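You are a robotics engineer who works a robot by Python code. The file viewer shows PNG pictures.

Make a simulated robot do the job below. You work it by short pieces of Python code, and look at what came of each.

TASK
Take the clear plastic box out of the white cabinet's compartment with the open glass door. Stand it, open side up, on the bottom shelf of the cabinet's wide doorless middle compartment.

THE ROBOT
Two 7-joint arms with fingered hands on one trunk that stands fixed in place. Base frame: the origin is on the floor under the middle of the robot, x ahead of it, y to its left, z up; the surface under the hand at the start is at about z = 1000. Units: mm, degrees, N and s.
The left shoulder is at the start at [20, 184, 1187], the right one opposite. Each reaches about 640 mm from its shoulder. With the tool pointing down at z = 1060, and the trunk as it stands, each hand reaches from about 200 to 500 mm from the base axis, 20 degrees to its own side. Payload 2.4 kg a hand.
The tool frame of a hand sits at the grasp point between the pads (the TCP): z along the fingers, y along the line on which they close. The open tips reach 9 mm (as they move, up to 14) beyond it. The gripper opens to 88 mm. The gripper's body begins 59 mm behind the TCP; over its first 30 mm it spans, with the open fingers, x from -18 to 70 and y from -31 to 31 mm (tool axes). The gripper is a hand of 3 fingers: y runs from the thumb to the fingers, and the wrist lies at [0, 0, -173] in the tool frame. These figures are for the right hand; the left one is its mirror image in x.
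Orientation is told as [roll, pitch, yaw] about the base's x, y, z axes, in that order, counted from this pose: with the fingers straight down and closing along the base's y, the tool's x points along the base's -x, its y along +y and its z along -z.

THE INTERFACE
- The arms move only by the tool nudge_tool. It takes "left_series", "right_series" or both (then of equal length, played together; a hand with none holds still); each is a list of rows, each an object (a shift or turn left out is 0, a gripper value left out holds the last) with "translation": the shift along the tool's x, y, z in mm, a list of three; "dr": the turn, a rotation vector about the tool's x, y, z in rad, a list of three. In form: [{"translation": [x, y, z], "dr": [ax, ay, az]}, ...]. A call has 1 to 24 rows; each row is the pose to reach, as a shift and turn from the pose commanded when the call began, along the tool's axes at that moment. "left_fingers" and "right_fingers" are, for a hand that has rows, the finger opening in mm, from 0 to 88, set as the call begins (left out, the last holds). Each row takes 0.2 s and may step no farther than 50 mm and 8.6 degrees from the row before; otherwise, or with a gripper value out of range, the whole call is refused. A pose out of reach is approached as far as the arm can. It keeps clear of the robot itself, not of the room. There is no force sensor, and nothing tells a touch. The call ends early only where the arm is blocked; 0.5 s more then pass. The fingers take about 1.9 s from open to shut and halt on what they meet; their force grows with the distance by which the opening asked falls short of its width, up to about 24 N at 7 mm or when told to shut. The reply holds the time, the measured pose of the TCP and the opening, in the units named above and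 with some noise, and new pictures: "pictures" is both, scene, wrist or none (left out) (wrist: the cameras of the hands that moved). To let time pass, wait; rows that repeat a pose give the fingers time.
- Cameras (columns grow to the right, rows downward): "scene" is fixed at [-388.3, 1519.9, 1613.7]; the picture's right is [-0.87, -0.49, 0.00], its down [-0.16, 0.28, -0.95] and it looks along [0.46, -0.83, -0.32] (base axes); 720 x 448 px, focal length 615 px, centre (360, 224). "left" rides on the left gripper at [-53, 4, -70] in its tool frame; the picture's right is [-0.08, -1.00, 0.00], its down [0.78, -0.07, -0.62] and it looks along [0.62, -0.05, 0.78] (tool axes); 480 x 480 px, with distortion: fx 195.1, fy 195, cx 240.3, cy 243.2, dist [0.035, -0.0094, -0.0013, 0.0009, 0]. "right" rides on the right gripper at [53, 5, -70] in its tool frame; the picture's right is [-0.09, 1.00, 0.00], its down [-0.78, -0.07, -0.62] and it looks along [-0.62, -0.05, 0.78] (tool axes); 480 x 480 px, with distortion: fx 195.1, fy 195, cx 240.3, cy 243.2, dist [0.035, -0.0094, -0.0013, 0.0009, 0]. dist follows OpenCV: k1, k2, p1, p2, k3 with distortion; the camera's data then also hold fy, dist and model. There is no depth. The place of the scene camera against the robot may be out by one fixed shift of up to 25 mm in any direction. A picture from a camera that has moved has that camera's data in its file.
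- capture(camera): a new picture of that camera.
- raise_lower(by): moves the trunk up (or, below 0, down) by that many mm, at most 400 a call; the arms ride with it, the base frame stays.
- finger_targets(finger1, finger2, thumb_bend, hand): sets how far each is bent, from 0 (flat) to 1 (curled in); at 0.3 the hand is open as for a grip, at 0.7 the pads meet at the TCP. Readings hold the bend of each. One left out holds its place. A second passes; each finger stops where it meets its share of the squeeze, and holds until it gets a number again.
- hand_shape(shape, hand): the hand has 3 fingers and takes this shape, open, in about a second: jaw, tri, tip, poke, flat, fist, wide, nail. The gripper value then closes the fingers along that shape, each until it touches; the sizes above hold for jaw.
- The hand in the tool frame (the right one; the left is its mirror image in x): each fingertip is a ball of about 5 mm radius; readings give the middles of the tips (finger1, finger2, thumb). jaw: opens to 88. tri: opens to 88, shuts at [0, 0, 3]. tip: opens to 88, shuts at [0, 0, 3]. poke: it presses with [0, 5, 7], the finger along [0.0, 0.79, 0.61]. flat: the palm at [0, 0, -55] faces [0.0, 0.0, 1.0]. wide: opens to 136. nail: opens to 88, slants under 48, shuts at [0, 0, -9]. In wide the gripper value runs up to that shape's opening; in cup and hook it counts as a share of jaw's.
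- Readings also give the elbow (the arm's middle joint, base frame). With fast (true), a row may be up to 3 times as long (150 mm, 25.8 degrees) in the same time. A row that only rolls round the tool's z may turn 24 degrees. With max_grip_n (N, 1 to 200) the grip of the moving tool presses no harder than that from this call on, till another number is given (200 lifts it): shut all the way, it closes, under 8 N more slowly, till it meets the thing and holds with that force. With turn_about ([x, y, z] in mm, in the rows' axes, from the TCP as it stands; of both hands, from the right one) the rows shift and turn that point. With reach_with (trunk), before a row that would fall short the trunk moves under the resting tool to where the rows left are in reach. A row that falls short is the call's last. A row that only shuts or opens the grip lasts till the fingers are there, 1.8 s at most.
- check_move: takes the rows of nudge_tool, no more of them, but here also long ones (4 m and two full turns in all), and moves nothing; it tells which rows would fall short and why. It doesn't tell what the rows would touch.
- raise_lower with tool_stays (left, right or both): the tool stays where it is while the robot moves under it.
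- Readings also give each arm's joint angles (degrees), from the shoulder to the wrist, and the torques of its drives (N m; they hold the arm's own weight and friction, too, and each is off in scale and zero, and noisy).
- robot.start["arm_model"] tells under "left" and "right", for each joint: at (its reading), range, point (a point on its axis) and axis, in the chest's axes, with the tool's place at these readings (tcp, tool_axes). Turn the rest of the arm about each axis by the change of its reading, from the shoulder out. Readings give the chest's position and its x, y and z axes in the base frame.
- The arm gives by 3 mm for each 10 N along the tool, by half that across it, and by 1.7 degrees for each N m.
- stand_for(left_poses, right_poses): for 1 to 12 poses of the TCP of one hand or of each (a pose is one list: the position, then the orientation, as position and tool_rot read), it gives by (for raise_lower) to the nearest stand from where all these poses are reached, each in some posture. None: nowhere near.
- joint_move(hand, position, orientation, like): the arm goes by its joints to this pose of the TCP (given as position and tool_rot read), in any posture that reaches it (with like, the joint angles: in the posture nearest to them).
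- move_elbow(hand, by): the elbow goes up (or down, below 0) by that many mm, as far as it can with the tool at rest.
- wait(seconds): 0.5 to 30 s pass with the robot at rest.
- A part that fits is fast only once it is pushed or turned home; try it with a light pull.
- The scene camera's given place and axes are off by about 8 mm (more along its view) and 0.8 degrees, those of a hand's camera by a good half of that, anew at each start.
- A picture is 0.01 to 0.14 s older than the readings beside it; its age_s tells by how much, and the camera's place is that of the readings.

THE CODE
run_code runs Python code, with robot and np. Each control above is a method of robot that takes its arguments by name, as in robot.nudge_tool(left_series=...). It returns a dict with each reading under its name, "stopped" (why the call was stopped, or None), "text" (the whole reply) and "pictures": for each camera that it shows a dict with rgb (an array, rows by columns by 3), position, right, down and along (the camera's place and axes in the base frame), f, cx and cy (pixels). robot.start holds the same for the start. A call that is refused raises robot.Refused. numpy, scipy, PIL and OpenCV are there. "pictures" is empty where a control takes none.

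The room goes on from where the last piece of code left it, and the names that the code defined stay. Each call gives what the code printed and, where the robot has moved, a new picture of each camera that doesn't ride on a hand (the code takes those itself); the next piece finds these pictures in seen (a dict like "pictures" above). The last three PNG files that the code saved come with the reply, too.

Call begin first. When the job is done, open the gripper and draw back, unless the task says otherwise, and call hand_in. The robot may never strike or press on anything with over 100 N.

Request:
begin()

```text
The code runs in /workdir/runs/start0.
t: 0.0
left_position: [269.5, 54.4, 1264.2]
left_tool_rot: [0.0, 0.1, 0.0]
left_grip_width: 87.9
left_shape: jaw
left_bend: [0.3, 0.3, 0.3]
left_fingertips: [[-8.3, 48.7, 2.9], [7.2, 49.1, 2.9], [-0.2, -49.8, 3.8]]
left_joint angles: [143.9, 19.4, 77.3, 84.4, 139.6, 101.9, -25.5]
left_joint torques: [4.09, -0.1, 2.37, -2.04, -0.07, 0.04, -0.02]
left_elbow: [162.3, 239.2, 1372.3]
right_position: [301.0, -278.0, 1258.3]
right_tool_rot: [0.0, 0.1, 0.0]
right_grip_width: 87.9
right_shape: jaw
right_bend: [0.3, 0.3, 0.3]
right_fingertips: [[8.4, 49.5, 3.6], [-7.6, 48.4, 4.6], [0.0, -50.7, 3.6]]
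right_joint angles: [169.6, 5.9, -15.2, 81.1, -3.0, -87.3, -105.9]
right_joint torques: [2.88, -0.87, 0.17, -2.17, -0.06, 0.01, -0.01]
right_elbow: [87.0, -215.9, 1415.0]
trunk travel left (down, up): [-400.0, 430.0]
chest position: [0.8, 0.3, 1186.9]
chest axes: [[1.0, -0.0002, -0.0002], [0.0002, 1.0, 0.0], [0.0002, 0.0, 1.0]]
at 0 s; pictures: scene
```

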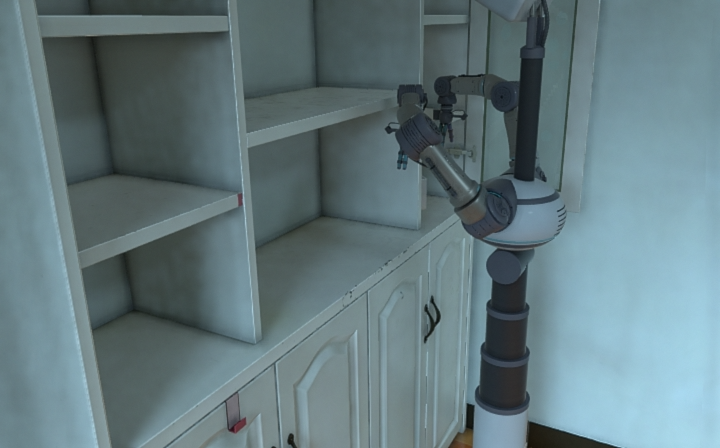

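```python
from PIL import Image
import json
print({k:v for k,v in robot.start.items() if k not in ('pictures','text')})
def save(p,name,scale=1):
    im=Image.fromarray(p['rgb'])
    if scale!=1: im=im.resize((int(im.width*scale),int(im.height*scale)),Image.LANCZOS)
    im.save(name)
pics={}
for c in ['scene','left','right']:
    r=robot.capture(camera=c)
    p=r['pictures'][c]
    pics[c]=p
    print(c,{k:v for k,v in p.items() if k!='rgb'})
    save(p,c+'.png',2)
```

```text
{'stopped': None, 't': 0.0, 'left_position': [269.5, 54.4, 1264.2], 'left_tool_rot': [0.0, 0.1, 0.0], 'left_grip_width': 87.9, 'left_shape': 'jaw', 'left_bend': [0.3, 0.3, 0.3], 'left_fingertips': [[-8.3, 48.7, 2.9], [7.2, 49.1, 2.9], [-0.2, -49.8, 3.8]], 'left_joint angles': [143.9, 19.4, 77.3, 84.4, 139.6, 101.9, -25.5], 'left_joint torques': [4.09, -0.1, 2.37, -2.04, -0.07, 0.04, -0.02], 'left_elbow': [162.3, 239.2, 1372.3], 'right_position': [301.0, -278.0, 1258.3], 'right_tool_rot': [0.0, 0.1, 0.0], 'right_grip_width': 87.9, 'right_shape': 'jaw', 'right_bend': [0.3, 0.3, 0.3], 'right_fingertips': [[8.4, 49.5, 3.6], [-7.6, 48.4, 4.6], [0.0, -50.7, 3.6]], 'right_joint angles': [169.6, 5.9, -15.2, 81.1, -3.0, -87.3, -105.9], 'right_joint torques': [2.88, -0.87, 0.17, -2.17, -0.06, 0.01, -0.01], 'right_elbow': [87.0, -215.9, 1415.0], 'trunk travel left (down, up)': [-400.0, 430.0], 'chest position': [0.8, 0.3, 1186.9], 'chest axes': [[1.0, -0.0002, -0.0002], [0.0002, 1.0, 0.0], [0.0002, 0.0, 1.0]], 'arm_model': {'left': {'at': [143.89, 19.36, 77.28, 84.39, 139.64, 101.85, -25.48], 'range': [[-66.0, 170.0], [-23.0, 147.0], [-147.0, 147.0], [2.0, 144.0], [-164.0, 164.0], [-115.0, 115.0], [-172.0, 172.0]], 'point': [[19.8, 123.2, 0.2], [19.8, 184.4, 0.2], [59.6, 208.2, 54.9], [162.4, 239.6, 186.0],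 [205.6, 188.1, 220.1], [268.8, 55.5, 250.9], [268.9, 55.5, 195.9]], 'axis': [[0.0, -1.0, 0.0], [-0.8081, 0.0, 0.5891], [-0.5558, -0.3315, -0.7623], [0.7452, 0.2077, -0.6336], [-0.4209, 0.8835, -0.2055], [0.9028, 0.4301, 0.0001], [-0.0001, 0.0, 1.0]], 'slides': [False, False, False, False, False, False, False], 'tcp': [268.9, 55.5, 77.8], 'tool_axes': [[-1.0, 0.0001, -0.0001], [0.0001, 1.0, 0.0], [0.0001, 0.0, -1.0]]}, 'right': {'at': [169.6, 5.94, -15.22, 81.11, -2.97, -87.29, -105.88], 'range': [[-66.0, 170.0], [-23.0, 147.0], [-147.0, 147.0], [2.0, 144.0], [-164.0, 164.0], [-115.0, 115.0], [-172.0, 172.0]], 'point': [[19.8, -123.1, 0.2], [19.8, -184.3, 0.2], [32.6, -191.7, 70.4], [87.4, -215.9, 229.0], [156.1, -236.8, 251.8], [300.3, -278.0, 244.7], [300.3, -278.0, 189.7]], 'axis': [[0.0, -1.0, 0.0], [0.9836, 0.0, -0.1804], [0.1794, -0.1034, 0.9783], [0.2762, 0.9598, 0.0508], [0.9606, -0.274, -0.0471], [-0.2742, -0.9617, 0.0009], [0.0, -0.0009, -1.0]], 'slides': [False, False, False, False, False, False, False], 'tcp': [300.3, -278.1, 71.6], 'tool_axes': [[-1.0, 0.0006, 0.0], [0.0006, 1.0, -0.0009], [0.0, -0.0009, -1.0]]}}}
scene {'position': array([-388.3, 1519.9, 1613.7]), 'right': array([-0.8717, -0.49  ,  0.    ]), 'down': array([-0.1556,  0.2768, -0.9483]), 'along': array([ 0.4647, -0.8266, -0.3175]), 'f': 615.4, 'cx': 360.0, 'cy': 224.0, 'age_s': 0.088}
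left {'position': array([ 325.1,   58.3, 1334.7]), 'right': array([ 8.380e-02, -9.965e-01, -9.000e-04]), 'down': array([-0.7807, -0.0662,  0.6213]), 'along': array([-0.6192, -0.0513, -0.7835]), 'f': 195.1, 'cx': 240.3, 'cy': 243.2, 'fy': 195.0, 'dist': array([ 0.035 , -0.0094, -0.0013,  0.0009,  0.    ]), 'model': 'radial', 'age_s': 0.106}
right {'position': array([ 248. , -273.7, 1327.4]), 'right': array([ 8.570e-02,  9.963e-01, -8.000e-04]), 'down': array([ 0.7804, -0.0665,  0.6217]), 'along': array([ 0.6193, -0.0539, -0.7832]), 'f': 195.1, 'cx': 240.3, 'cy': 243.2, 'fy': 195.0, 'dist': array([ 0.035 , -0.0094, -0.0013,  0.0009,  0.    ]), 'model': 'radial', 'age_s': 0.099}
at 0 s; pictures: scene.png, left.png, right.png
```

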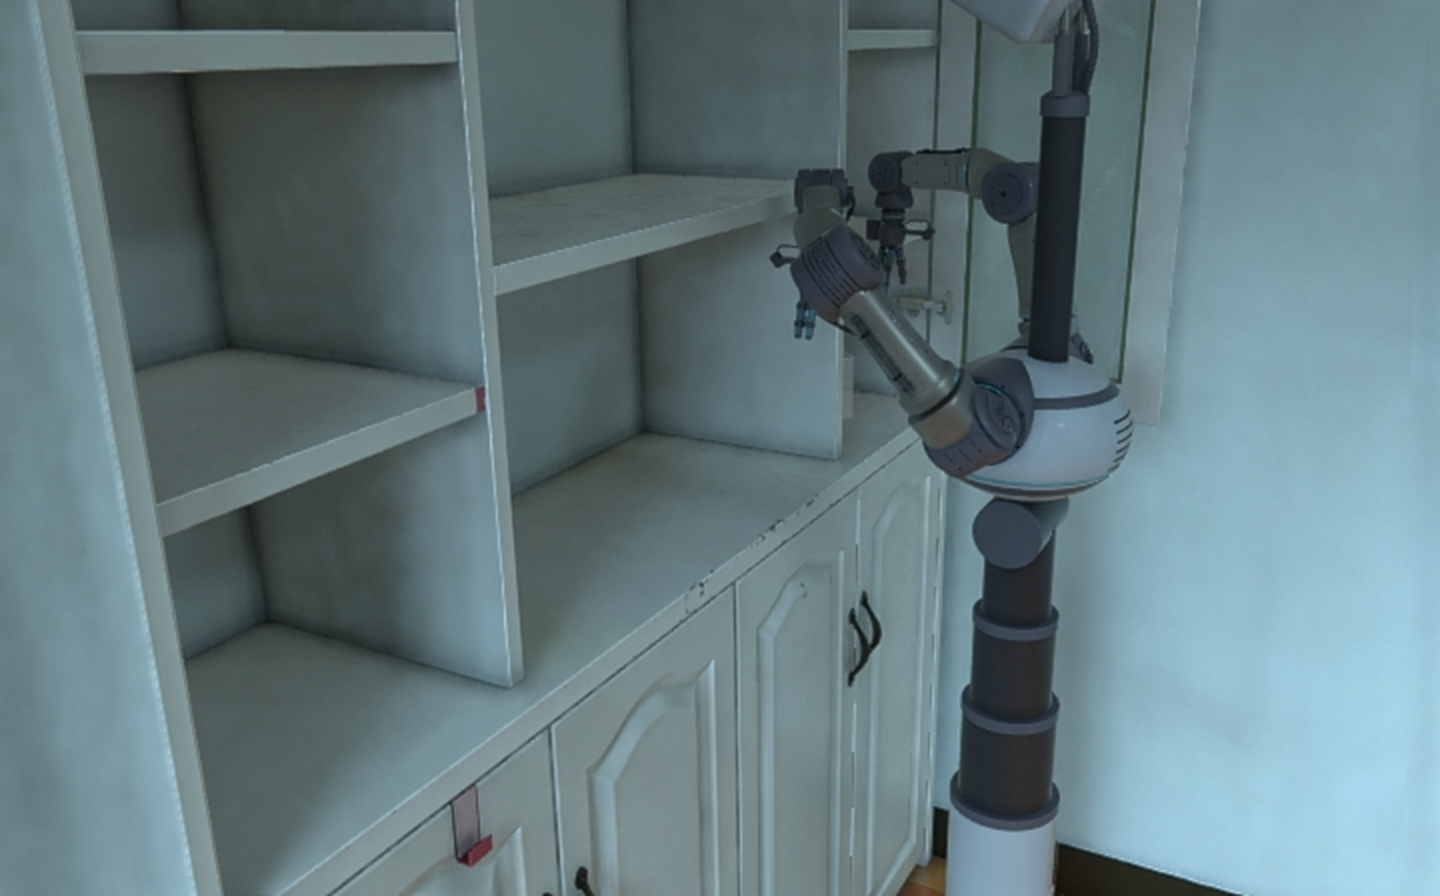

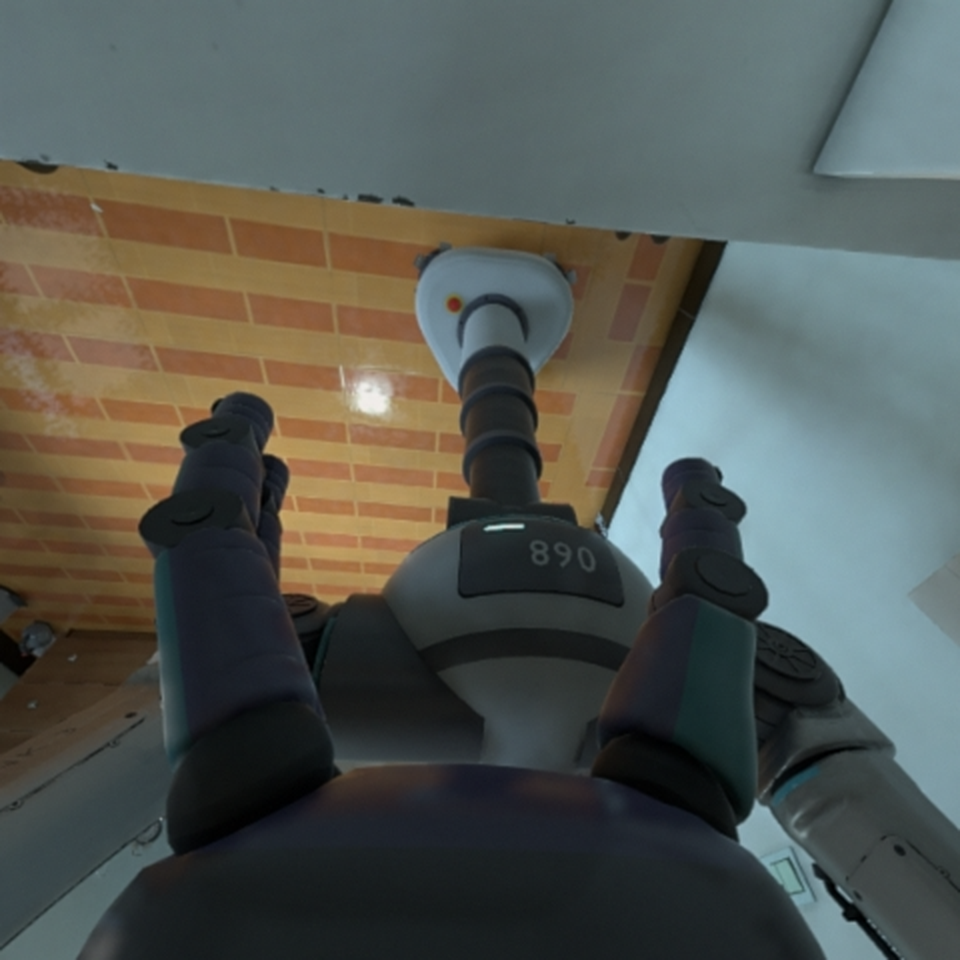

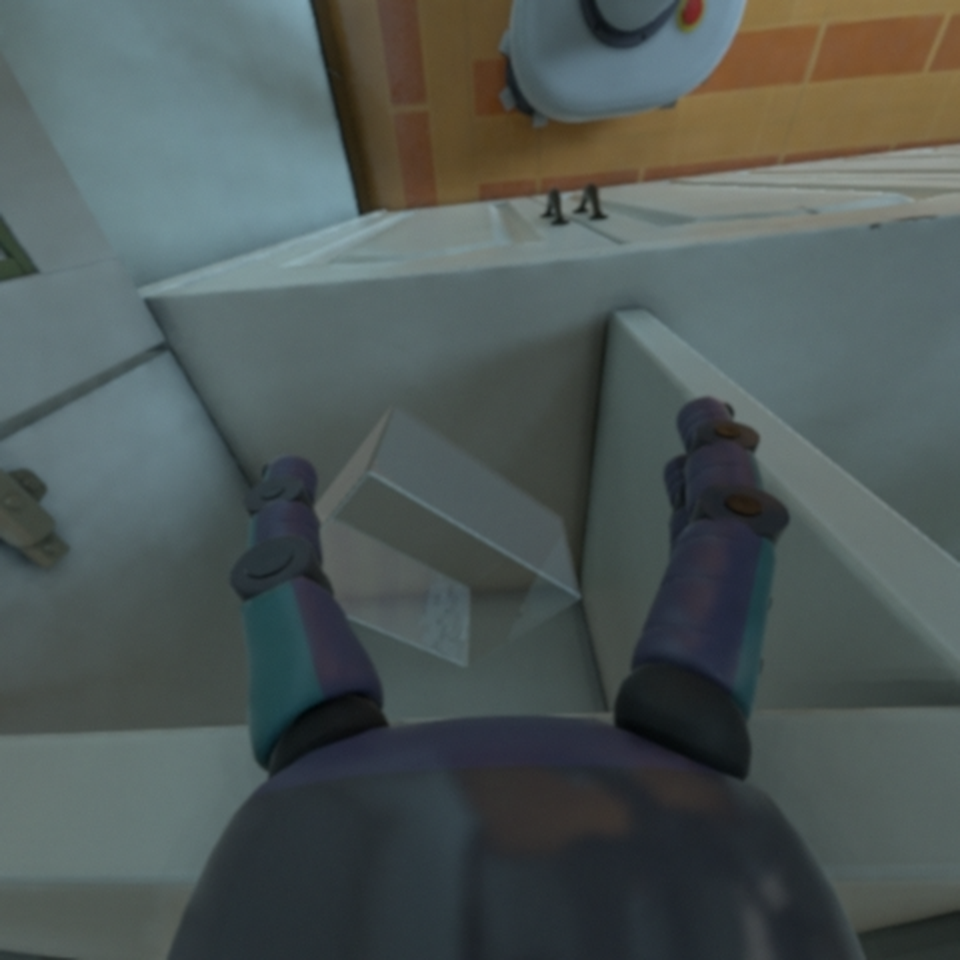

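```python
import cv2
from scipy.spatial.transform import Rotation as Rot
np.set_printoptions(precision=1,suppress=True)
def ray(p,u,v):
    if 'dist' in p:
        K=np.array([[p['f'],0,p['cx']],[0,p['fy'],p['cy']],[0,0,1]])
        x,y=cv2.undistortPoints(np.array([[[u,v]]],float),K,np.array(p['dist'],float))[0,0]
    else:
        x,y=(u-p['cx'])/p['f'],(v-p['cy'])/p['f']
    d=x*np.array(p['right'])+y*np.array(p['down'])+np.array(p['along'])
    return np.array(p['position'],float),d/np.linalg.norm(d)
def hit(p,u,v,axis=2,val=1000):
    o,d=ray(p,u,v); return o+d*(val-o[axis])/d[axis]
def proj(p,P):
    P=np.atleast_2d(P).astype(float)-p['position']
    c=np.stack([P@p['right'],P@p['down'],P@p['along']],1)
    x=c[:,0]/c[:,2];y=c[:,1]/c[:,2]
    if 'dist' in p:
        k1,k2,p1,p2,k3=p['dist'];r2=x*x+y*y;f=1+k1*r2+k2*r2**2+k3*r2**3
        x,y=x*f+2*p1*x*y+p2*(r2+2*x*x),y*f+p1*(r2+2*y*y)+2*p2*x*y
    return np.stack([x*p['f']+p['cx'],y*p.get('fy',p['f'])+p['cy']],1)
def tri(obs):
    A=np.zeros((3,3));b=np.zeros(3)
    for p,u,v in obs:
        o,d=ray(p,u,v);M=np.eye(3)-np.outer(d,d);A+=M;b+=M@o
    X=np.linalg.solve(A,b)
    return X,[float(np.round(np.linalg.norm(proj(p,X)[0]-[u,v]),1)) for p,u,v in obs]
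S,L,R=pics['scene'],pics['left'],pics['right']
for n,(u,v) in dict(div_front_r=(612,312),div_front_l=(648,310),corner=(145,295),edge1=(640,250),edge2=(950,217),boxA=(393,407),boxB=(562,518),side=(165,345),back=(580,592)).items():
    print('R',n,hit(R,u/2,v/2))
for n,(u,v) in dict(div=(815,173),div2=(890,0),e1=(0,160),e2=(725,241)).items(): print('L',n,hit(L,u/2,v/2))
for n,(u,v) in dict(div=(838,460),back=(643,432),div2=(512,686),div2b=(524,680),e=(735,585),back2=(270,622)).items(): print('S',n,hit(S,u/2,v/2))
print(tri([(R,648/2,310/2),(L,815/2,173/2),(S,838/2,460/2)]))
for n,(u,v) in dict(sh_top=(495,268),sh_bot=(497,294),shr=(795,180),shr2=(848,32),shr3=(848,50)).items(): print('S',n,hit(S,u/2,v/2,0,330))
```

```text
R div_front_r [ 341.8 -178.7 1000. ]
R div_front_l [ 343.  -151.1 1000. ]
R corner [ 300.8 -534.3 1000. ]
R edge1 [ 301.8 -164.4 1000. ]
R edge2 [ 302.8   39.5 1000. ]
R boxA [ 407.1 -368.6 1000. ]
R boxB [ 560.8 -207.5 1000. ]
R side [ 337.7 -541.6 1000. ]
R back [ 700.8 -177.6 1000. ]
L div [ 340.  -159.8 1000. ]
L div2 [ 413.6 -156.  1000. ]
L e1 [ 302.1  369.2 1000. ]
L e2 [ 299.6 -119.7 1000. ]
S div [ 324.7 -115.8 1000. ]
S back [ 659.9  -88.  1000. ]
S div2 [ 324.7  674.1 1000. ]
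S div2b [ 321.8  658.7 1000. ]
S e [ 245.3  356.8 1000. ]
S back2 [ 646.5  693.2 1000. ]
(array([ 341.6, -154.4,  993.3]), [3.8, 6.8, 2.4])
S sh_top [ 330.   656.5 1415.1]
S sh_bot [ 330.   655.8 1391.3]
S shr [ 330.    41.7 1434.7]
S shr2 [ 330.  -115.1 1618.8]
S shr3 [ 330.  -117.  1595.3]
at 0 s; pictures: none, as the robot has not moved
```

```python
for n,(u,v) in dict(a=(100,732),b=(850,708),c=(100,879),d=(900,877)).items():
    print('R',n,hit(R,u/2,v/2,0,341),hit(R,u/2,v/2,0,350))
def crop(p,name,box,scale=4,gain=1.0):
    im=Image.fromarray(np.clip(p['rgb']*gain,0,255).astype(np.uint8)).crop(box)
    im.resize((im.width*scale,im.height*scale),Image.BICUBIC).save(name)
crop(R,'a.png',(140,180,320,360),5,1.7)
crop(S,'b.png',(380,0,620,260),4,1.5)
```

```text
R a [ 341.  -369.  1290.9] [ 350.  -378.2 1287.3]
R b [ 341.  -205.8 1291.3] [ 350.  -199.2 1287.8]
R c [ 341.  -349.7 1315.1] [ 350.  -357.1 1313.9]
R d [ 341.  -215.6 1316.1] [ 350.  -209.9 1315. ]
at 0 s; pictures: a.png, b.png
```

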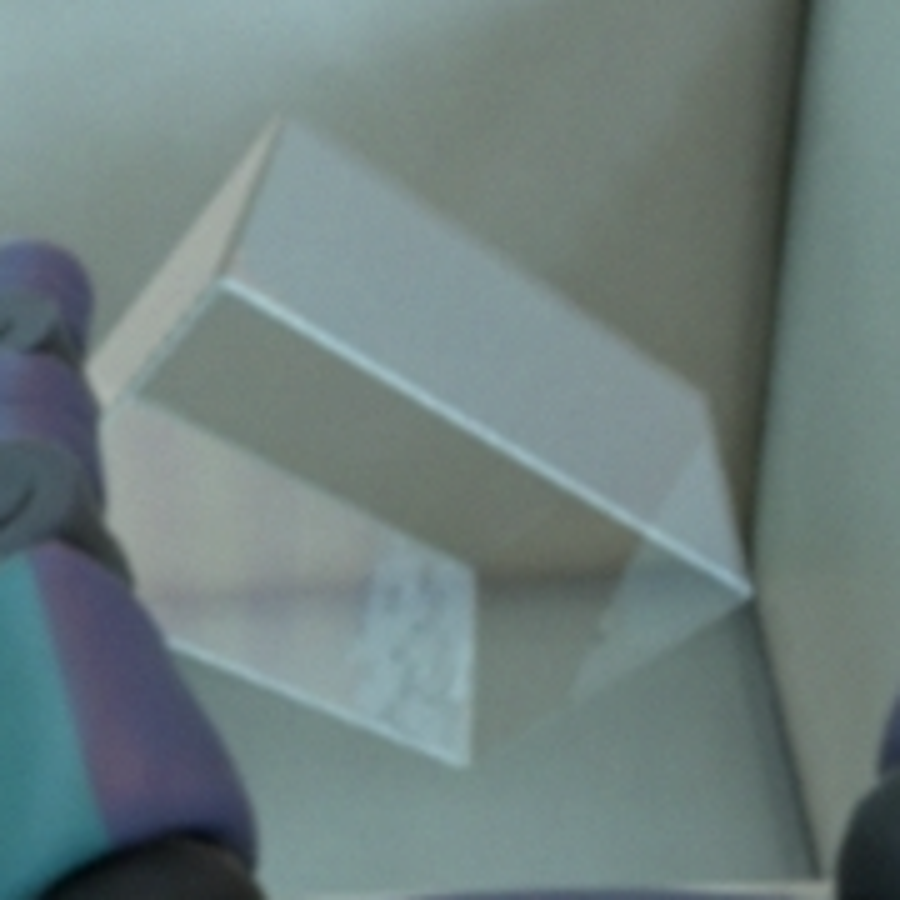

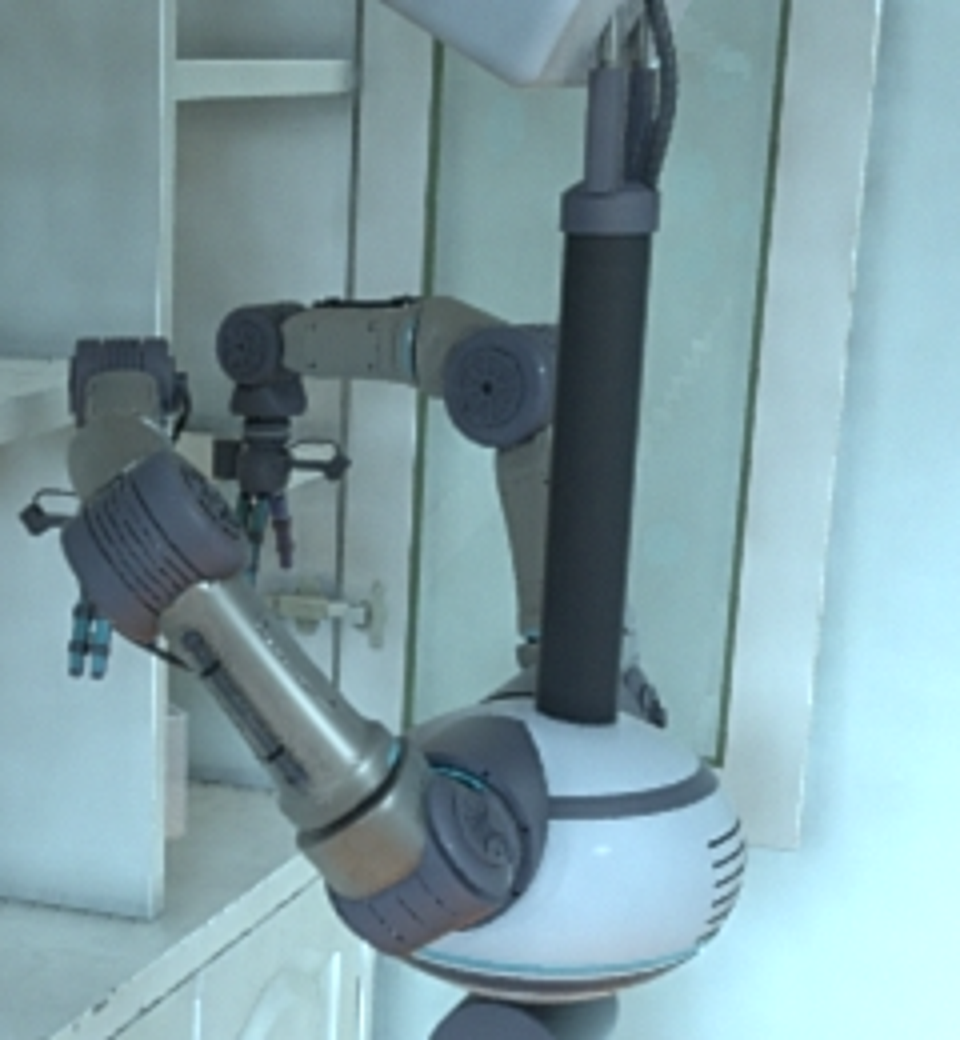

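```python
from scipy.optimize import least_squares
def boxpts(q):
    x,y,a,l,w,h,z0=q
    e=np.array([np.cos(a),np.sin(a),0]);n=np.array([np.sin(a),-np.cos(a),0]);A=np.array([x,y,z0]);U=np.array([0,0,h])
    d=dict(A=A,B=A+l*e,C=A+l*e+w*n,D=A+w*n)
    for k in 'ABCD': d[k+'t']=d[k]+U
    return d
c=lambda x,y:(140+x/5-.5,180+y/5-.5)
obs=[(R,'A',c(282,118)),(R,'B',c(703,395)),(R,'C',c(475,568)),(R,'At',c(225,283)),(R,'Bt',c(750,595)),(R,'Ct',c(465,765))]
def res(q):
    d=boxpts(list(q)+[1000]);return np.concatenate([proj(p,d[k])[0]-uv for p,k,uv in obs])
s=least_squares(res,[407,-369,.8,220,150,100]);print(s.x,np.degrees(s.x[2]),s.fun)
print(boxpts(list(s.x)+[1000]))
```

```text
[ 404.7 -367.2    0.8  221.1  166.8  105.8] 45.309527167551536 [ 1.  -0.9 -0.2  0.4 -0.2  0.7 -0.6  0.5 -0.4 -0.6  0.6  0. ]
{'A': array([ 404.7, -367.2, 1000. ]), 'B': array([ 560.2, -210. , 1000. ]), 'C': array([ 678.8, -327.3, 1000. ]), 'D': array([ 523.3, -484.5, 1000. ]), 'At': array([ 404.7, -367.2, 1105.8]), 'Bt': array([ 560.2, -210. , 1105.8]), 'Ct': array([ 678.8, -327.3, 1105.8]), 'Dt': array([ 523.3, -484.5, 1105.8])}
at 0 s; pictures: none, as the robot has not moved
```

```python
R0=np.diag([-1.,1,-1])
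def rpy2R(r): return Rot.from_euler('xyz',r,degrees=True).as_matrix()@R0
def R2rpy(M): return Rot.from_matrix(M@R0).as_euler('xyz',degrees=True)
st=dict(robot.start)
def upd(r):
    global st
    st={**st,**{k:v for k,v in r.items() if k not in('pictures',)}}
    return r
def pose(h): return np.array(st[h+'_position'],float),rpy2R(st[h+'_tool_rot'])
def show(h):
    print(h,'pos',st[h+'_position'],'rot',st[h+'_tool_rot'],'w',st[h+'_grip_width'],'q',st[h+'_joint angles'],'elb',st[h+'_elbow'],'chest',st['chest position'],'stopped',st['stopped'])
def mkrows(h,wps,step=20,astep=5):
    p0,M0=pose(h);rows=[];pp,Mp=p0,M0
    for p,M in wps:
        p=np.array(p,float); M=Mp if M is None else M
        rv=Rot.from_matrix(Mp.T@M).as_rotvec()
        n=int(max(1,np.ceil(np.linalg.norm(p-pp)/step),np.ceil(np.degrees(np.linalg.norm(rv))/astep)))
        for i in range(1,n+1):
            t=i/n;pi=pp+(p-pp)*t;Mi=Mp@Rot.from_rotvec(rv*t).as_matrix()
            rows.append(dict(translation=(M0.T@(pi-p0)).tolist(),dr=Rot.from_matrix(M0.T@Mi).as_rotvec().tolist()))
        pp,Mp=p,M
    return rows
def move(h,wps,step=20,astep=5,grip=None,**kw):
    rows=mkrows(h,wps,step,astep)
    assert len(rows)<=24,len(rows)
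    a={h+'_series':rows,**kw}
    if grip is not None: a[h+'_fingers']=grip
    r=upd(robot.nudge_tool(**a));show(h)
    if r['stopped']: print(r['text'])
    return r
def check(h,wps,step=20,astep=5):
    r=robot.check_move(**{h+'_series':mkrows(h,wps,step,astep)});print(r['text']);return r
def cap(c,name=None,scale=2,gain=1.4):
    p=robot.capture(camera=c)['pictures'][c]
    if name:
        im=Image.fromarray(np.clip(p['rgb']*gain,0,255).astype(np.uint8));im.resize((int(im.width*scale),int(im.height*scale)),Image.BICUBIC).save(name)
    return p
AM=robot.start['arm_model']
def fk(h,q,cz=1187):
    m=AM[h];Rm=np.eye(3);t=np.zeros(3);pts=[]
    for i in range(7):
        a=np.array(m['axis'][i]);a=a/np.linalg.norm(a);P=np.array(m['point'][i])
        pts.append(Rm@P+t)
        Ri=Rot.from_rotvec(a*np.radians(q[i]-m['at'][i])).as_matrix()
        t=t+Rm@(P-Ri@P);Rm=Rm@Ri
    o=np.array([0.5,0,cz])
    return Rm@np.array(m['tcp'])+t+o,Rm@np.array(m['tool_axes']).T,np.array(pts)+o
def ik(h,p,M,q0,cz=1187,elb=None,we=0.02):
    lo,hi=np.array(AM[h]['range']).T
    def f(q):
        P,Q,pts=fk(h,q,cz)
        r=[P-p,Rot.from_matrix(Q.T@M).as_rotvec()*300]
        r.append((pts[3]-elb)*we if elb is not None else (q-np.array(q0))*0.01)
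        return np.concatenate(r)
    s=least_squares(f,np.clip(q0,lo+1,hi-1),bounds=(lo,hi))
    return s.x,np.linalg.norm(s.fun[:6]),fk(h,s.x,cz)[2]
def wallR(a,al,be):
    a,al,be=np.radians([a,al,be])
    e=np.array([np.cos(a),np.sin(a),0]);n=np.array([np.sin(a),-np.cos(a),0]);up=np.array([0,0,1.])
    y=np.cos(be)*n+np.sin(be)*up;z0=np.sin(be)*n-np.cos(be)*up
    z=np.cos(al)*z0+np.sin(al)*e
    return np.stack([np.cross(y,z),y,z],1)
print('door',hit(S,1160/2,425/2,2,1005),hit(S,1160/2,425/2,1,-520),'hinge',hit(R,20,260,1,-535))
Mg=wallR(45.3,40,15);print(np.round(Mg,2).tolist(),R2rpy(Mg))
rng=np.random.default_rng(0)
for p,M in [([482,-289,1125],Mg),([330,-300,1150],Mg),([320,-335,1085],wallR(90,20,20))]:
  for elb in ([150,-400,1180],[150,-250,1000]):
    seen_=[]
    for k in range(8):
        lo,hi=np.array(AM['right']['range']).T
        q,e,pts=ik('right',np.array(p),M,rng.uniform(lo,hi),elb=np.array(elb))
        if e<2 and not any(np.abs(q-x).max()<5 for x in seen_): seen_.append(q);print(p,q,pts[3],pts[5])
```

```text
door [ -71.6 -524.7 1005. ] [ -72.3 -520.  1006.4] hinge [ 381.7 -535.  1162.7]
[[0.42, 0.69, 0.59], [0.66, -0.68, 0.32], [0.62, 0.26, -0.74]] [  19.3   38.4 -122.4]
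[482, -289, 1125] [ 139.4   23.9   -7.7   74.3 -146.7   38.5  172. ] [ 181.4 -284.6 1335.2] [ 379.3 -344.  1253. ]
[482, -289, 1125] [ 87.5  58.  110.5  74.3 -86.9 -66.1  53.8] [ 168.3 -374.1 1190. ] [ 379.3 -344.  1253.1]
[482, -289, 1125] [  87.5   58.   110.5   74.3   93.1   66.1 -126.2] [ 168.3 -374.1 1190. ] [ 379.3 -343.9 1253.1]
[482, -289, 1125] [  76.1   -2.9 -130.4   74.4  164.  -110.9    2.7] [ 257.3 -192.  1146.1] [ 379.3 -344.  1253. ]
[482, -289, 1125] [  68.2   48.6  147.    74.3   73.6   81.9 -128.1] [ 185.3 -354.3 1144.9] [ 379.3 -343.9 1253.1]
[482, -289, 1125] [  68.2   48.6  147.    74.4 -106.4  -81.9   51.9] [ 185.3 -354.3 1145. ] [ 379.4 -344.  1253.1]
[330, -300, 1150] [  -6.1   84.8 -147.   117.7  -81.5  -73.9   67.1] [  41.5 -423.8 1177.4] [ 227.4 -355.  1278.1]
[330, -300, 1150] [ 170.    12.8  -36.4  117.7 -124.4   42.8  139.4] [  80.9 -252.3 1410. ] [ 227.5 -355.  1278. ]
[330, -300, 1150] [170.   12.8 -36.4 117.6  55.6 -42.8 -40.6] [  80.9 -252.4 1409.9] [ 227.4 -355.1 1278. ]
[330, -300, 1150] [ 170.    94.7   36.4  117.7   98.9   73.2 -113. ] [  40.3 -424.  1179.6] [ 227.3 -354.9 1278.1]
[330, -300, 1150] [170.   94.7  36.4 117.7 -81.1 -73.2  67. ] [  40.3 -424.  1179.7] [ 227.4 -355.  1278.1]
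[330, -300, 1150] [170.   94.7  36.4 117.7 -81.1 -73.2  67. ] [  40.3 -424.  1179.4] [ 227.3 -355.  1278. ]
[330, -300, 1150] [ 170.    94.7   36.4  117.7   98.9   73.2 -113. ] [  40.3 -424.  1179.4] [ 227.2 -354.9 1278. ]
[330, -300, 1150] [109.2 -18.4 -94.3 117.7 -75.3 115.  127.5] [ 241.7 -133.4 1266.6] [ 227.4 -354.9 1278.1]
[330, -300, 1150] [  -6.1   84.7 -147.   117.7  -81.5  -73.9   67.1] [  41.4 -423.8 1177.1] [ 227.2 -355.  1278. ]
[320, -335, 1085] [ -66.    90.7 -102.4  103.6  -72.1  -77.4   10.8] [  48.5 -423.2 1193.5] [ 264.4 -394.2 1237.9]
[320, -335, 1085] [170.   44.5 -20.2 103.6 -12.2 -43.1 -30.4] [  73.  -358.4 1344.8] [ 264.5 -394.3 1237.8]
[320, -335, 1085] [  45.5   88.9  147.   103.6  107.    78.5 -168.9] [  49.3 -423.2 1189.6] [ 264.4 -394.2 1237.9]
[320, -335, 1085] [  45.5   88.8  147.   103.6  107.    78.6 -168.8] [  49.5 -423.2 1189.5] [ 264.5 -394.1 1237.9]
[320, -335, 1085] [ 97.5  -9.  -94.3 103.6 -79.9 115.   86. ] [ 258.4 -172.6 1220.5] [ 264.4 -394.2 1237.8]
[320, -335, 1085] [170.   44.5 -20.2 103.6 -12.2 -43.1 -30.4] [  73.  -358.5 1344.7] [ 264.5 -394.3 1237.7]
[320, -335, 1085] [ -66.    90.7 -102.4  103.6  -72.1  -77.4   10.8] [  48.5 -423.2 1193.5] [ 264.4 -394.2 1237.8]
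at 0 s; pictures: none, as the robot has not moved
```

```python
move('right',[([245,-290,1258],None)])
move('left',[([215,170,1264],None),([190,260,1264],None)])
r=upd(robot.raise_lower(by=-110));show('right');show('left')
R2=cap('right','a.png')
```

```text
right pos [245.5, -291.8, 1258.1] rot [0.0, 0.1, 0.0] w 87.9 q [170.3, -13.7, -43.3, 95.0, 16.6, -87.3, -133.2] elb [81.8, -144.2, 1414.8] chest [0.4, 0.1, 1186.6] stopped None
left pos [196.7, 241.4, 1263.7] rot [0.0, 0.1, 0.0] w 87.9 q [169.0, 58.9, 59.3, 108.8, 138.9, 115.4, -39.7] elb [60.4, 378.5, 1324.1] chest [0.6, 0.3, 1186.6] stopped None
right pos [246.2, -291.5, 1148.9] rot [-0.1, 0.1, -0.1] w 87.9 q [169.6, -14.2, -44.3, 94.8, 17.4, -87.7, -134.0] elb [84.3, -143.2, 1305.6] chest [0.8, -0.1, 1077.3] stopped None
left pos [196.4, 241.8, 1154.8] rot [0.0, 0.1, 0.0] w 87.9 q [169.6, 58.6, 58.5, 108.4, 139.0, 115.3, -40.2] elb [59.6, 377.1, 1219.7] chest [0.8, -0.1, 1077.3] stopped None
at 6 s; pictures: scene, a.png
```

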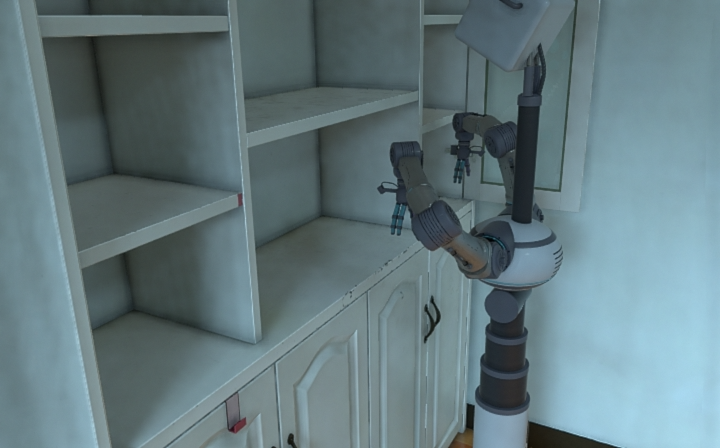

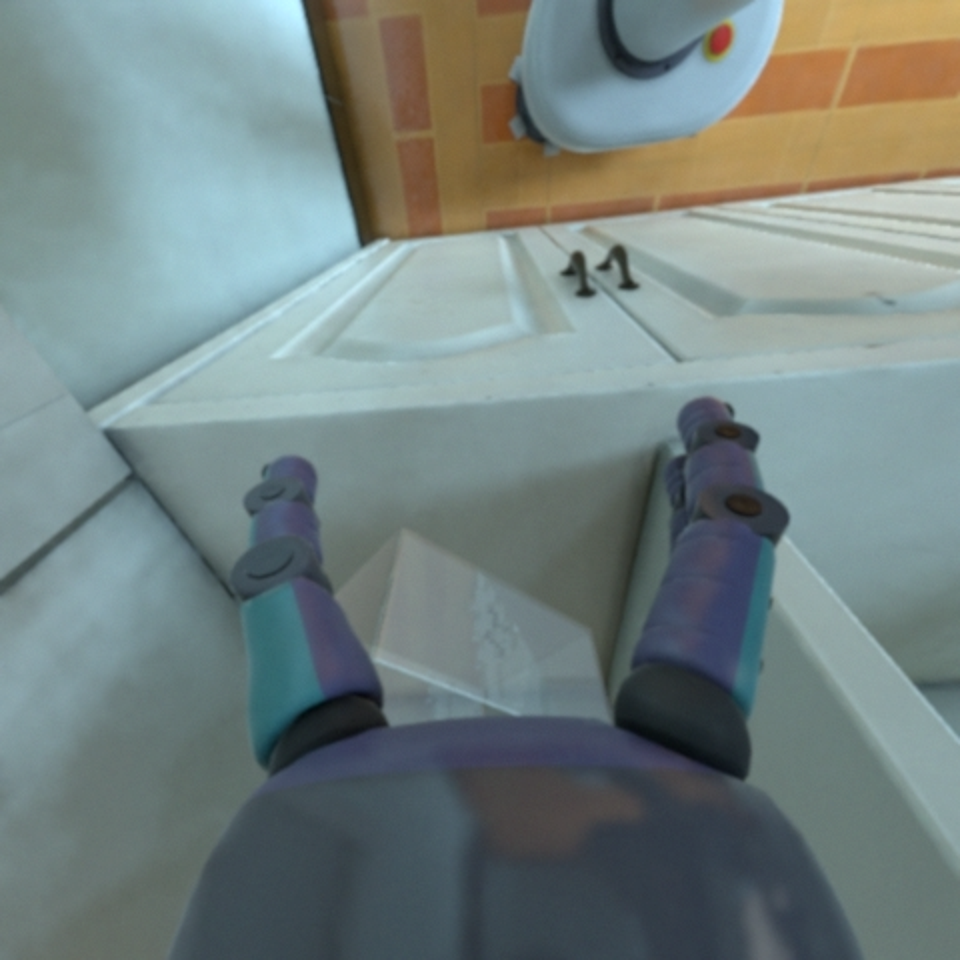

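```python
h2=lambda x,y:(x/2-.5,y/2-.5)
obs+= [(R2,'A',h2(404,528)),(R2,'B',h2(590,630)),(R2,'At',h2(375,657))]
def res(q):
    d=boxpts(q);return np.concatenate([proj(p,d[k])[0]-uv for p,k,uv in obs])
s=least_squares(res,[407,-369,.8,220,150,100,1000]);print(s.x,np.degrees(s.x[2]),s.fun)
print(boxpts(s.x))
print(tri([(R,*h2(145,295)),(R2,*h2(103,430))]),tri([(R,*h2(165,345)),(R2,*h2(133,476))]))
wp=[([290,-300,1150],wallR(110,30,0)),([320,-300,1150],Mg)]
print(R2rpy(wp[0][1]))
check('right',wp,20,7)
```

```text
[ 407.4 -368.     0.8  225.1  170.   107.   994.5] 45.156966748479114 [ 1.4 -0.9  0.1  0.6 -0.2  0.8  0.   0.3 -0.2 -0.6  0.6 -0.1 -0.3  0.1
 -0.5 -0.2 -0.5  0.2]
{'A': array([ 407.4, -368. ,  994.5]), 'B': array([ 566.2, -208.4,  994.5]), 'C': array([ 686.7, -328.3,  994.5]), 'D': array([ 528. , -487.9,  994.5]), 'At': array([ 407.4, -368. , 1101.5]), 'Bt': array([ 566.2, -208.4, 1101.5]), 'Ct': array([ 686.7, -328.3, 1101.5]), 'Dt': array([ 528. , -487.9, 1101.5])}
(array([ 299.7, -532.9, 1002.4]), [0.1, 0.1]) (array([ 337.6, -542.7,  998.4]), [0.4, 0.5])
[ -0.  30. -70.]
every row is in reach
right fingertips at the last pose, as now bent (base frame): [[359.0, -327.0, 1165.0], [352.0, -338.0, 1155.0], [287.0, -266.0, 1135.0]]
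at 6 s; pictures: scene
```

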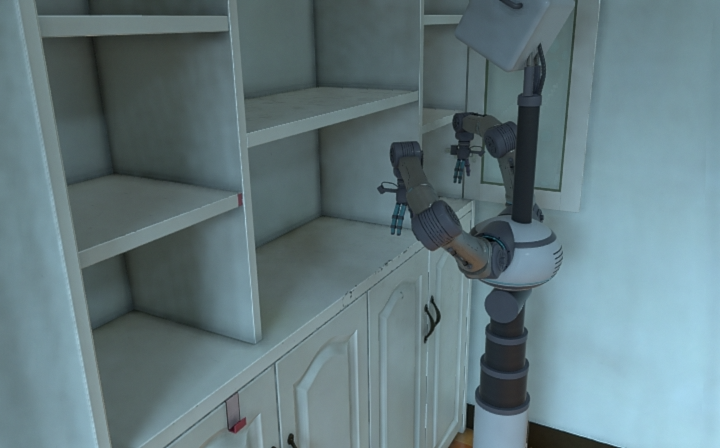

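```python
def leanR(yaw,zdir):
    zdir=np.array(zdir,float);zdir/=np.linalg.norm(zdir);d=np.array([0,0,-1.])
    ax=np.cross(d,zdir);s_=np.linalg.norm(ax)
    Lm=np.eye(3) if s_<1e-9 else Rot.from_rotvec(ax/s_*np.arctan2(s_,d@zdir)).as_matrix()
    return Lm@rpy2R([0,0,yaw])
def trace(h,wps,step=20,astep=5):
    p0,M0=pose(h)
    for r in mkrows(h,wps,step,astep):
        p=p0+M0@r['translation'];M=M0@Rot.from_rotvec(r['dr']).as_matrix()
        print('tcp',p,'wrist',p+M@[0,0,-173],'cam',p+M@[(70 if h=='right' else -70),0,-75])
wp=[([290,-300,1150],leanR(-60,[.35,.13,-.93])),([330,-300,1150],Mg)]
trace('right',wp,20,7)
check('right',wp,20,7)
```

```text
tcp [ 250.6 -292.4 1149. ] wrist [ 246.2 -297.2 1321.9] cam [ 179.1 -287.1 1222.4]
tcp [ 255.  -293.2 1149.1] wrist [ 245.4 -302.6 1321.6] cam [ 182.4 -282.7 1220.9]
tcp [ 259.3 -294.1 1149.2] wrist [ 244.1 -307.5 1321. ] cam [ 186.3 -278.2 1219.5]
tcp [ 263.7 -294.9 1149.3] wrist [ 242.5 -311.8 1320.2] cam [ 190.8 -273.7 1218.3]
tcp [ 268.1 -295.8 1149.5] wrist [ 240.6 -315.4 1319.1] cam [ 195.9 -269.2 1217.3]
tcp [ 272.5 -296.6 1149.6] wrist [ 238.5 -318.2 1317.8] cam [ 201.6 -264.7 1216.5]
tcp [ 276.9 -297.4 1149.7] wrist [ 236.3 -320.4 1316.3] cam [ 207.8 -260.4 1215.8]
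tcp [ 281.2 -298.3 1149.8] wrist [ 234.  -321.8 1314.5] cam [ 214.6 -256.2 1215.4]
tcp [ 285.6 -299.1 1149.9] wrist [ 231.7 -322.5 1312.6] cam [ 221.8 -252.4 1215.2]
tcp [ 290. -300. 1150.] wrist [ 229.6 -322.4 1310.5] cam [ 229.6 -248.8 1215.2]
tcp [ 293.6 -300.  1150. ] wrist [ 231.2 -327.9 1308.9] cam [ 238.1 -248.1 1218.9]
tcp [ 297.3 -300.  1150. ] wrist [ 232.3 -333.1 1306.9] cam [ 246.7 -248.2 1222.7]
tcp [ 300.9 -300.  1150. ] wrist [ 232.9 -337.8 1304.5] cam [ 255.2 -248.9 1226.3]
tcp [ 304.5 -300.  1150. ] wrist [ 233.2 -342.1 1301.9] cam [ 263.6 -250.4 1229.9]
tcp [ 308.2 -300.  1150. ] wrist [ 233.  -345.8 1298.9] cam [ 271.9 -252.5 1233.4]
tcp [ 311.8 -300.  1150. ] wrist [ 232.6 -349.  1295.8] cam [ 280.  -255.3 1236.7]
tcp [ 315.5 -300.  1150. ] wrist [ 231.8 -351.5 1292.4] cam [ 287.7 -258.7 1239.7]
tcp [ 319.1 -300.  1150. ] wrist [ 230.9 -353.4 1288.9] cam [ 295.2 -262.7 1242.5]
tcp [ 322.7 -300.  1150. ] wrist [ 229.8 -354.6 1285.3] cam [ 302.2 -267.2 1245. ]
tcp [ 326.4 -300.  1150. ] wrist [ 228.6 -355.1 1281.7] cam [ 308.8 -272.2 1247.2]
tcp [ 330. -300. 1150.] wrist [ 227.4 -354.9 1278. ] cam [ 315.  -277.5 1249. ]
every row is in reach
right fingertips at the last pose, as now bent (base frame): [[369.0, -327.0, 1165.0], [362.0, -338.0, 1155.0], [297.0, -266.0, 1135.0]]
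at 6 s; pictures: scene
```

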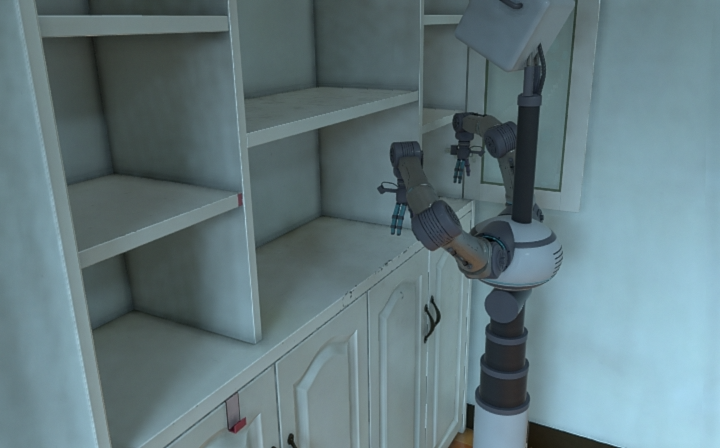

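```python
move('right',wp,20,7)
R3=cap('right','a.png')
S3=cap('scene');crop(S3,'b.png',(380,60,600,280),4,1.5)
```

```text
right pos [330.4, -301.3, 1150.9] rot [19.5, 38.8, -122.3] w 87.9 q [158.4, -11.0, -61.7, 100.4, 67.5, -83.8, -31.5] elb [123.6, -161.3, 1295.0] chest [0.8, -0.2, 1077.2] stopped None
at 10 s; pictures: scene, a.png, b.png
```

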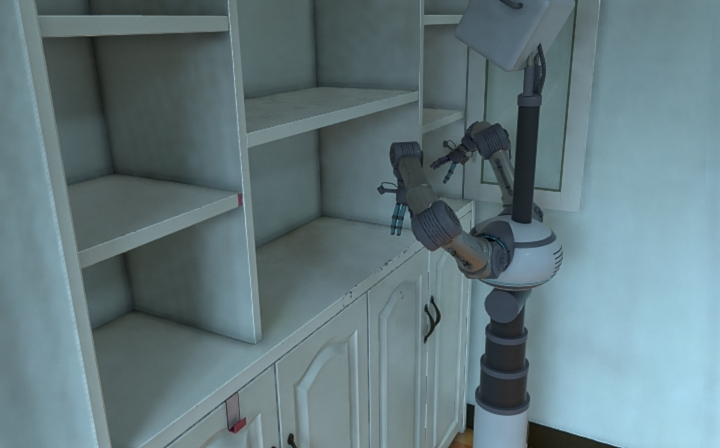

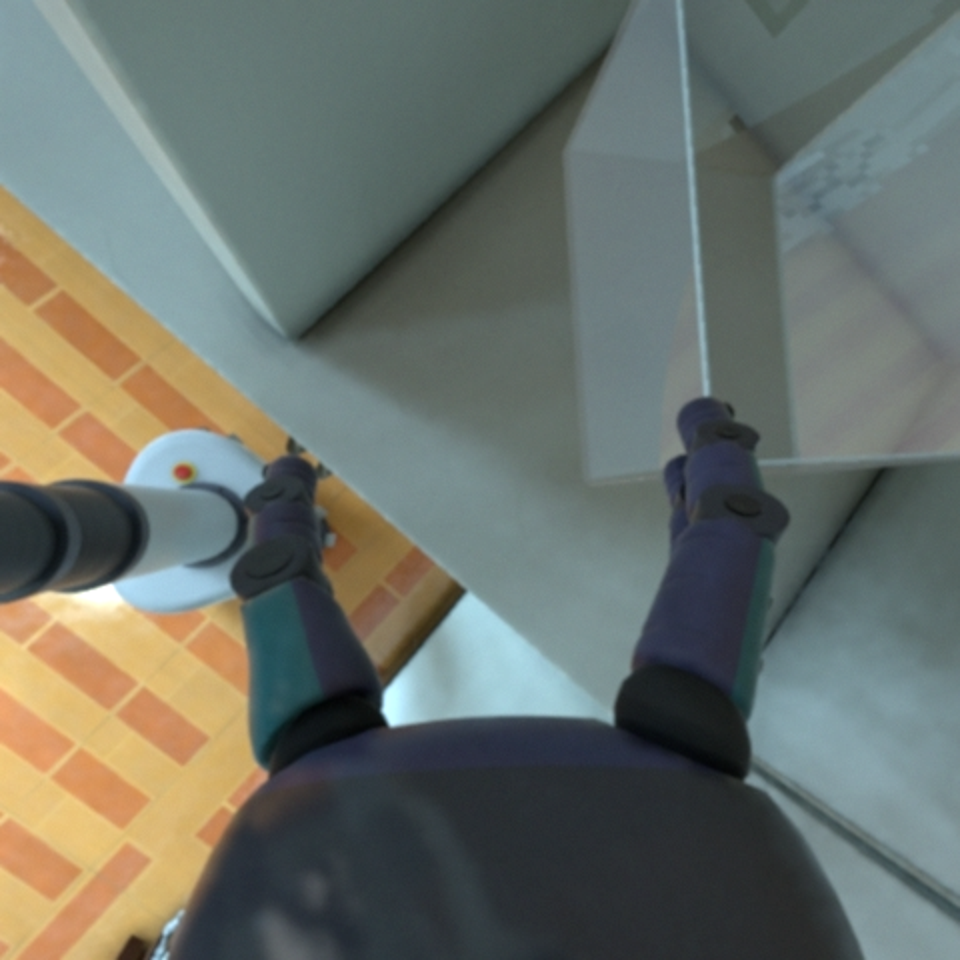

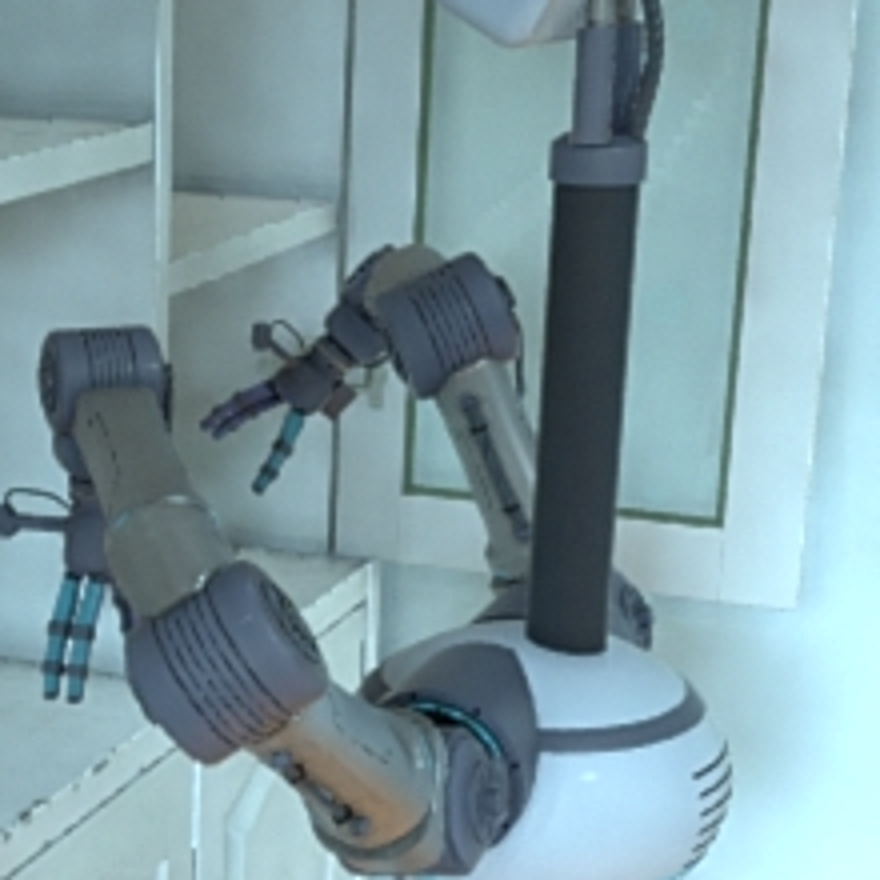

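```python
obs+= [(R3,'A',h2(587,482)),(R3,'B',h2(565,152)),(R3,'C',h2(776,175))]
lines=[(R3,'At','Bt',h2(680,10)),(R3,'At','Bt',h2(706,385)),(R3,'At','Dt',h2(800,464)),(R3,'At','Dt',h2(950,458))]
def lined(p,P,Q,uv):
    o,d=ray(p,*uv);n=np.cross(P-o,Q-o);n/=np.linalg.norm(n);return d@n*p['f']
def res(q):
    d=boxpts(q);return np.concatenate([proj(p,d[k])[0]-uv for p,k,uv in obs]+[[lined(p,d[a],d[b],uv) for p,a,b,uv in lines]])
s=least_squares(res,[407,-369,.8,220,150,100,1000]);print(s.x,np.degrees(s.x[2]),s.fun)
print(boxpts(s.x))
print(tri([(R,*h2(612,312)),(R3,*h2(298,338))]))
r=move('right',[(pose('right')[0],None)],grip=4)
print(st['right_fingertips'],st['right_bend'])
R4=cap('right','a.png',2,1.8)
S4=cap('scene');crop(S4,'b.png',(415,120,495,200),10,1.7)
```

```text
[ 404.5 -369.5    0.8  224.3  169.2  106.6  996.8] 44.566057340779544 [ 0.1 -1.7 -1.4  0.8 -2.   0.7 -1.8 -0.5 -2.  -0.3 -1.5 -0.  -1.8 -0.2
 -2.   0.3 -2.8  0.5 -2.5 -1.1 -1.1 -2.8 -1.7 -0.5  0.3  1.4  2.6  2.1]
{'A': array([ 404.5, -369.5,  996.8]), 'B': array([ 564.3, -212.1,  996.8]), 'C': array([ 683. , -332.6,  996.8]), 'D': array([ 523.3, -490. ,  996.8]), 'At': array([ 404.5, -369.5, 1103.4]), 'Bt': array([ 564.3, -212.1, 1103.4]), 'Ct': array([ 683. , -332.6, 1103.4]), 'Dt': array([ 523.3, -490. , 1103.4])}
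(array([ 353.4, -167. ,  956.1]), [0.0, 0.0])
right pos [330.3, -301.2, 1151.0] rot [19.7, 38.8, -122.0] w 3.7 q [158.4, -11.0, -61.7, 100.4, 67.5, -83.8, -31.7] elb [118.5, -160.3, 1293.7] chest [0.9, -0.1, 1077.2] stopped None
[[7.9, 7.5, 2.3], [-8.1, 6.1, 3.3], [-0.8, -7.7, 3.0]] [0.68, 0.68, 0.69]
at 14 s; pictures: scene, a.png, b.png
```

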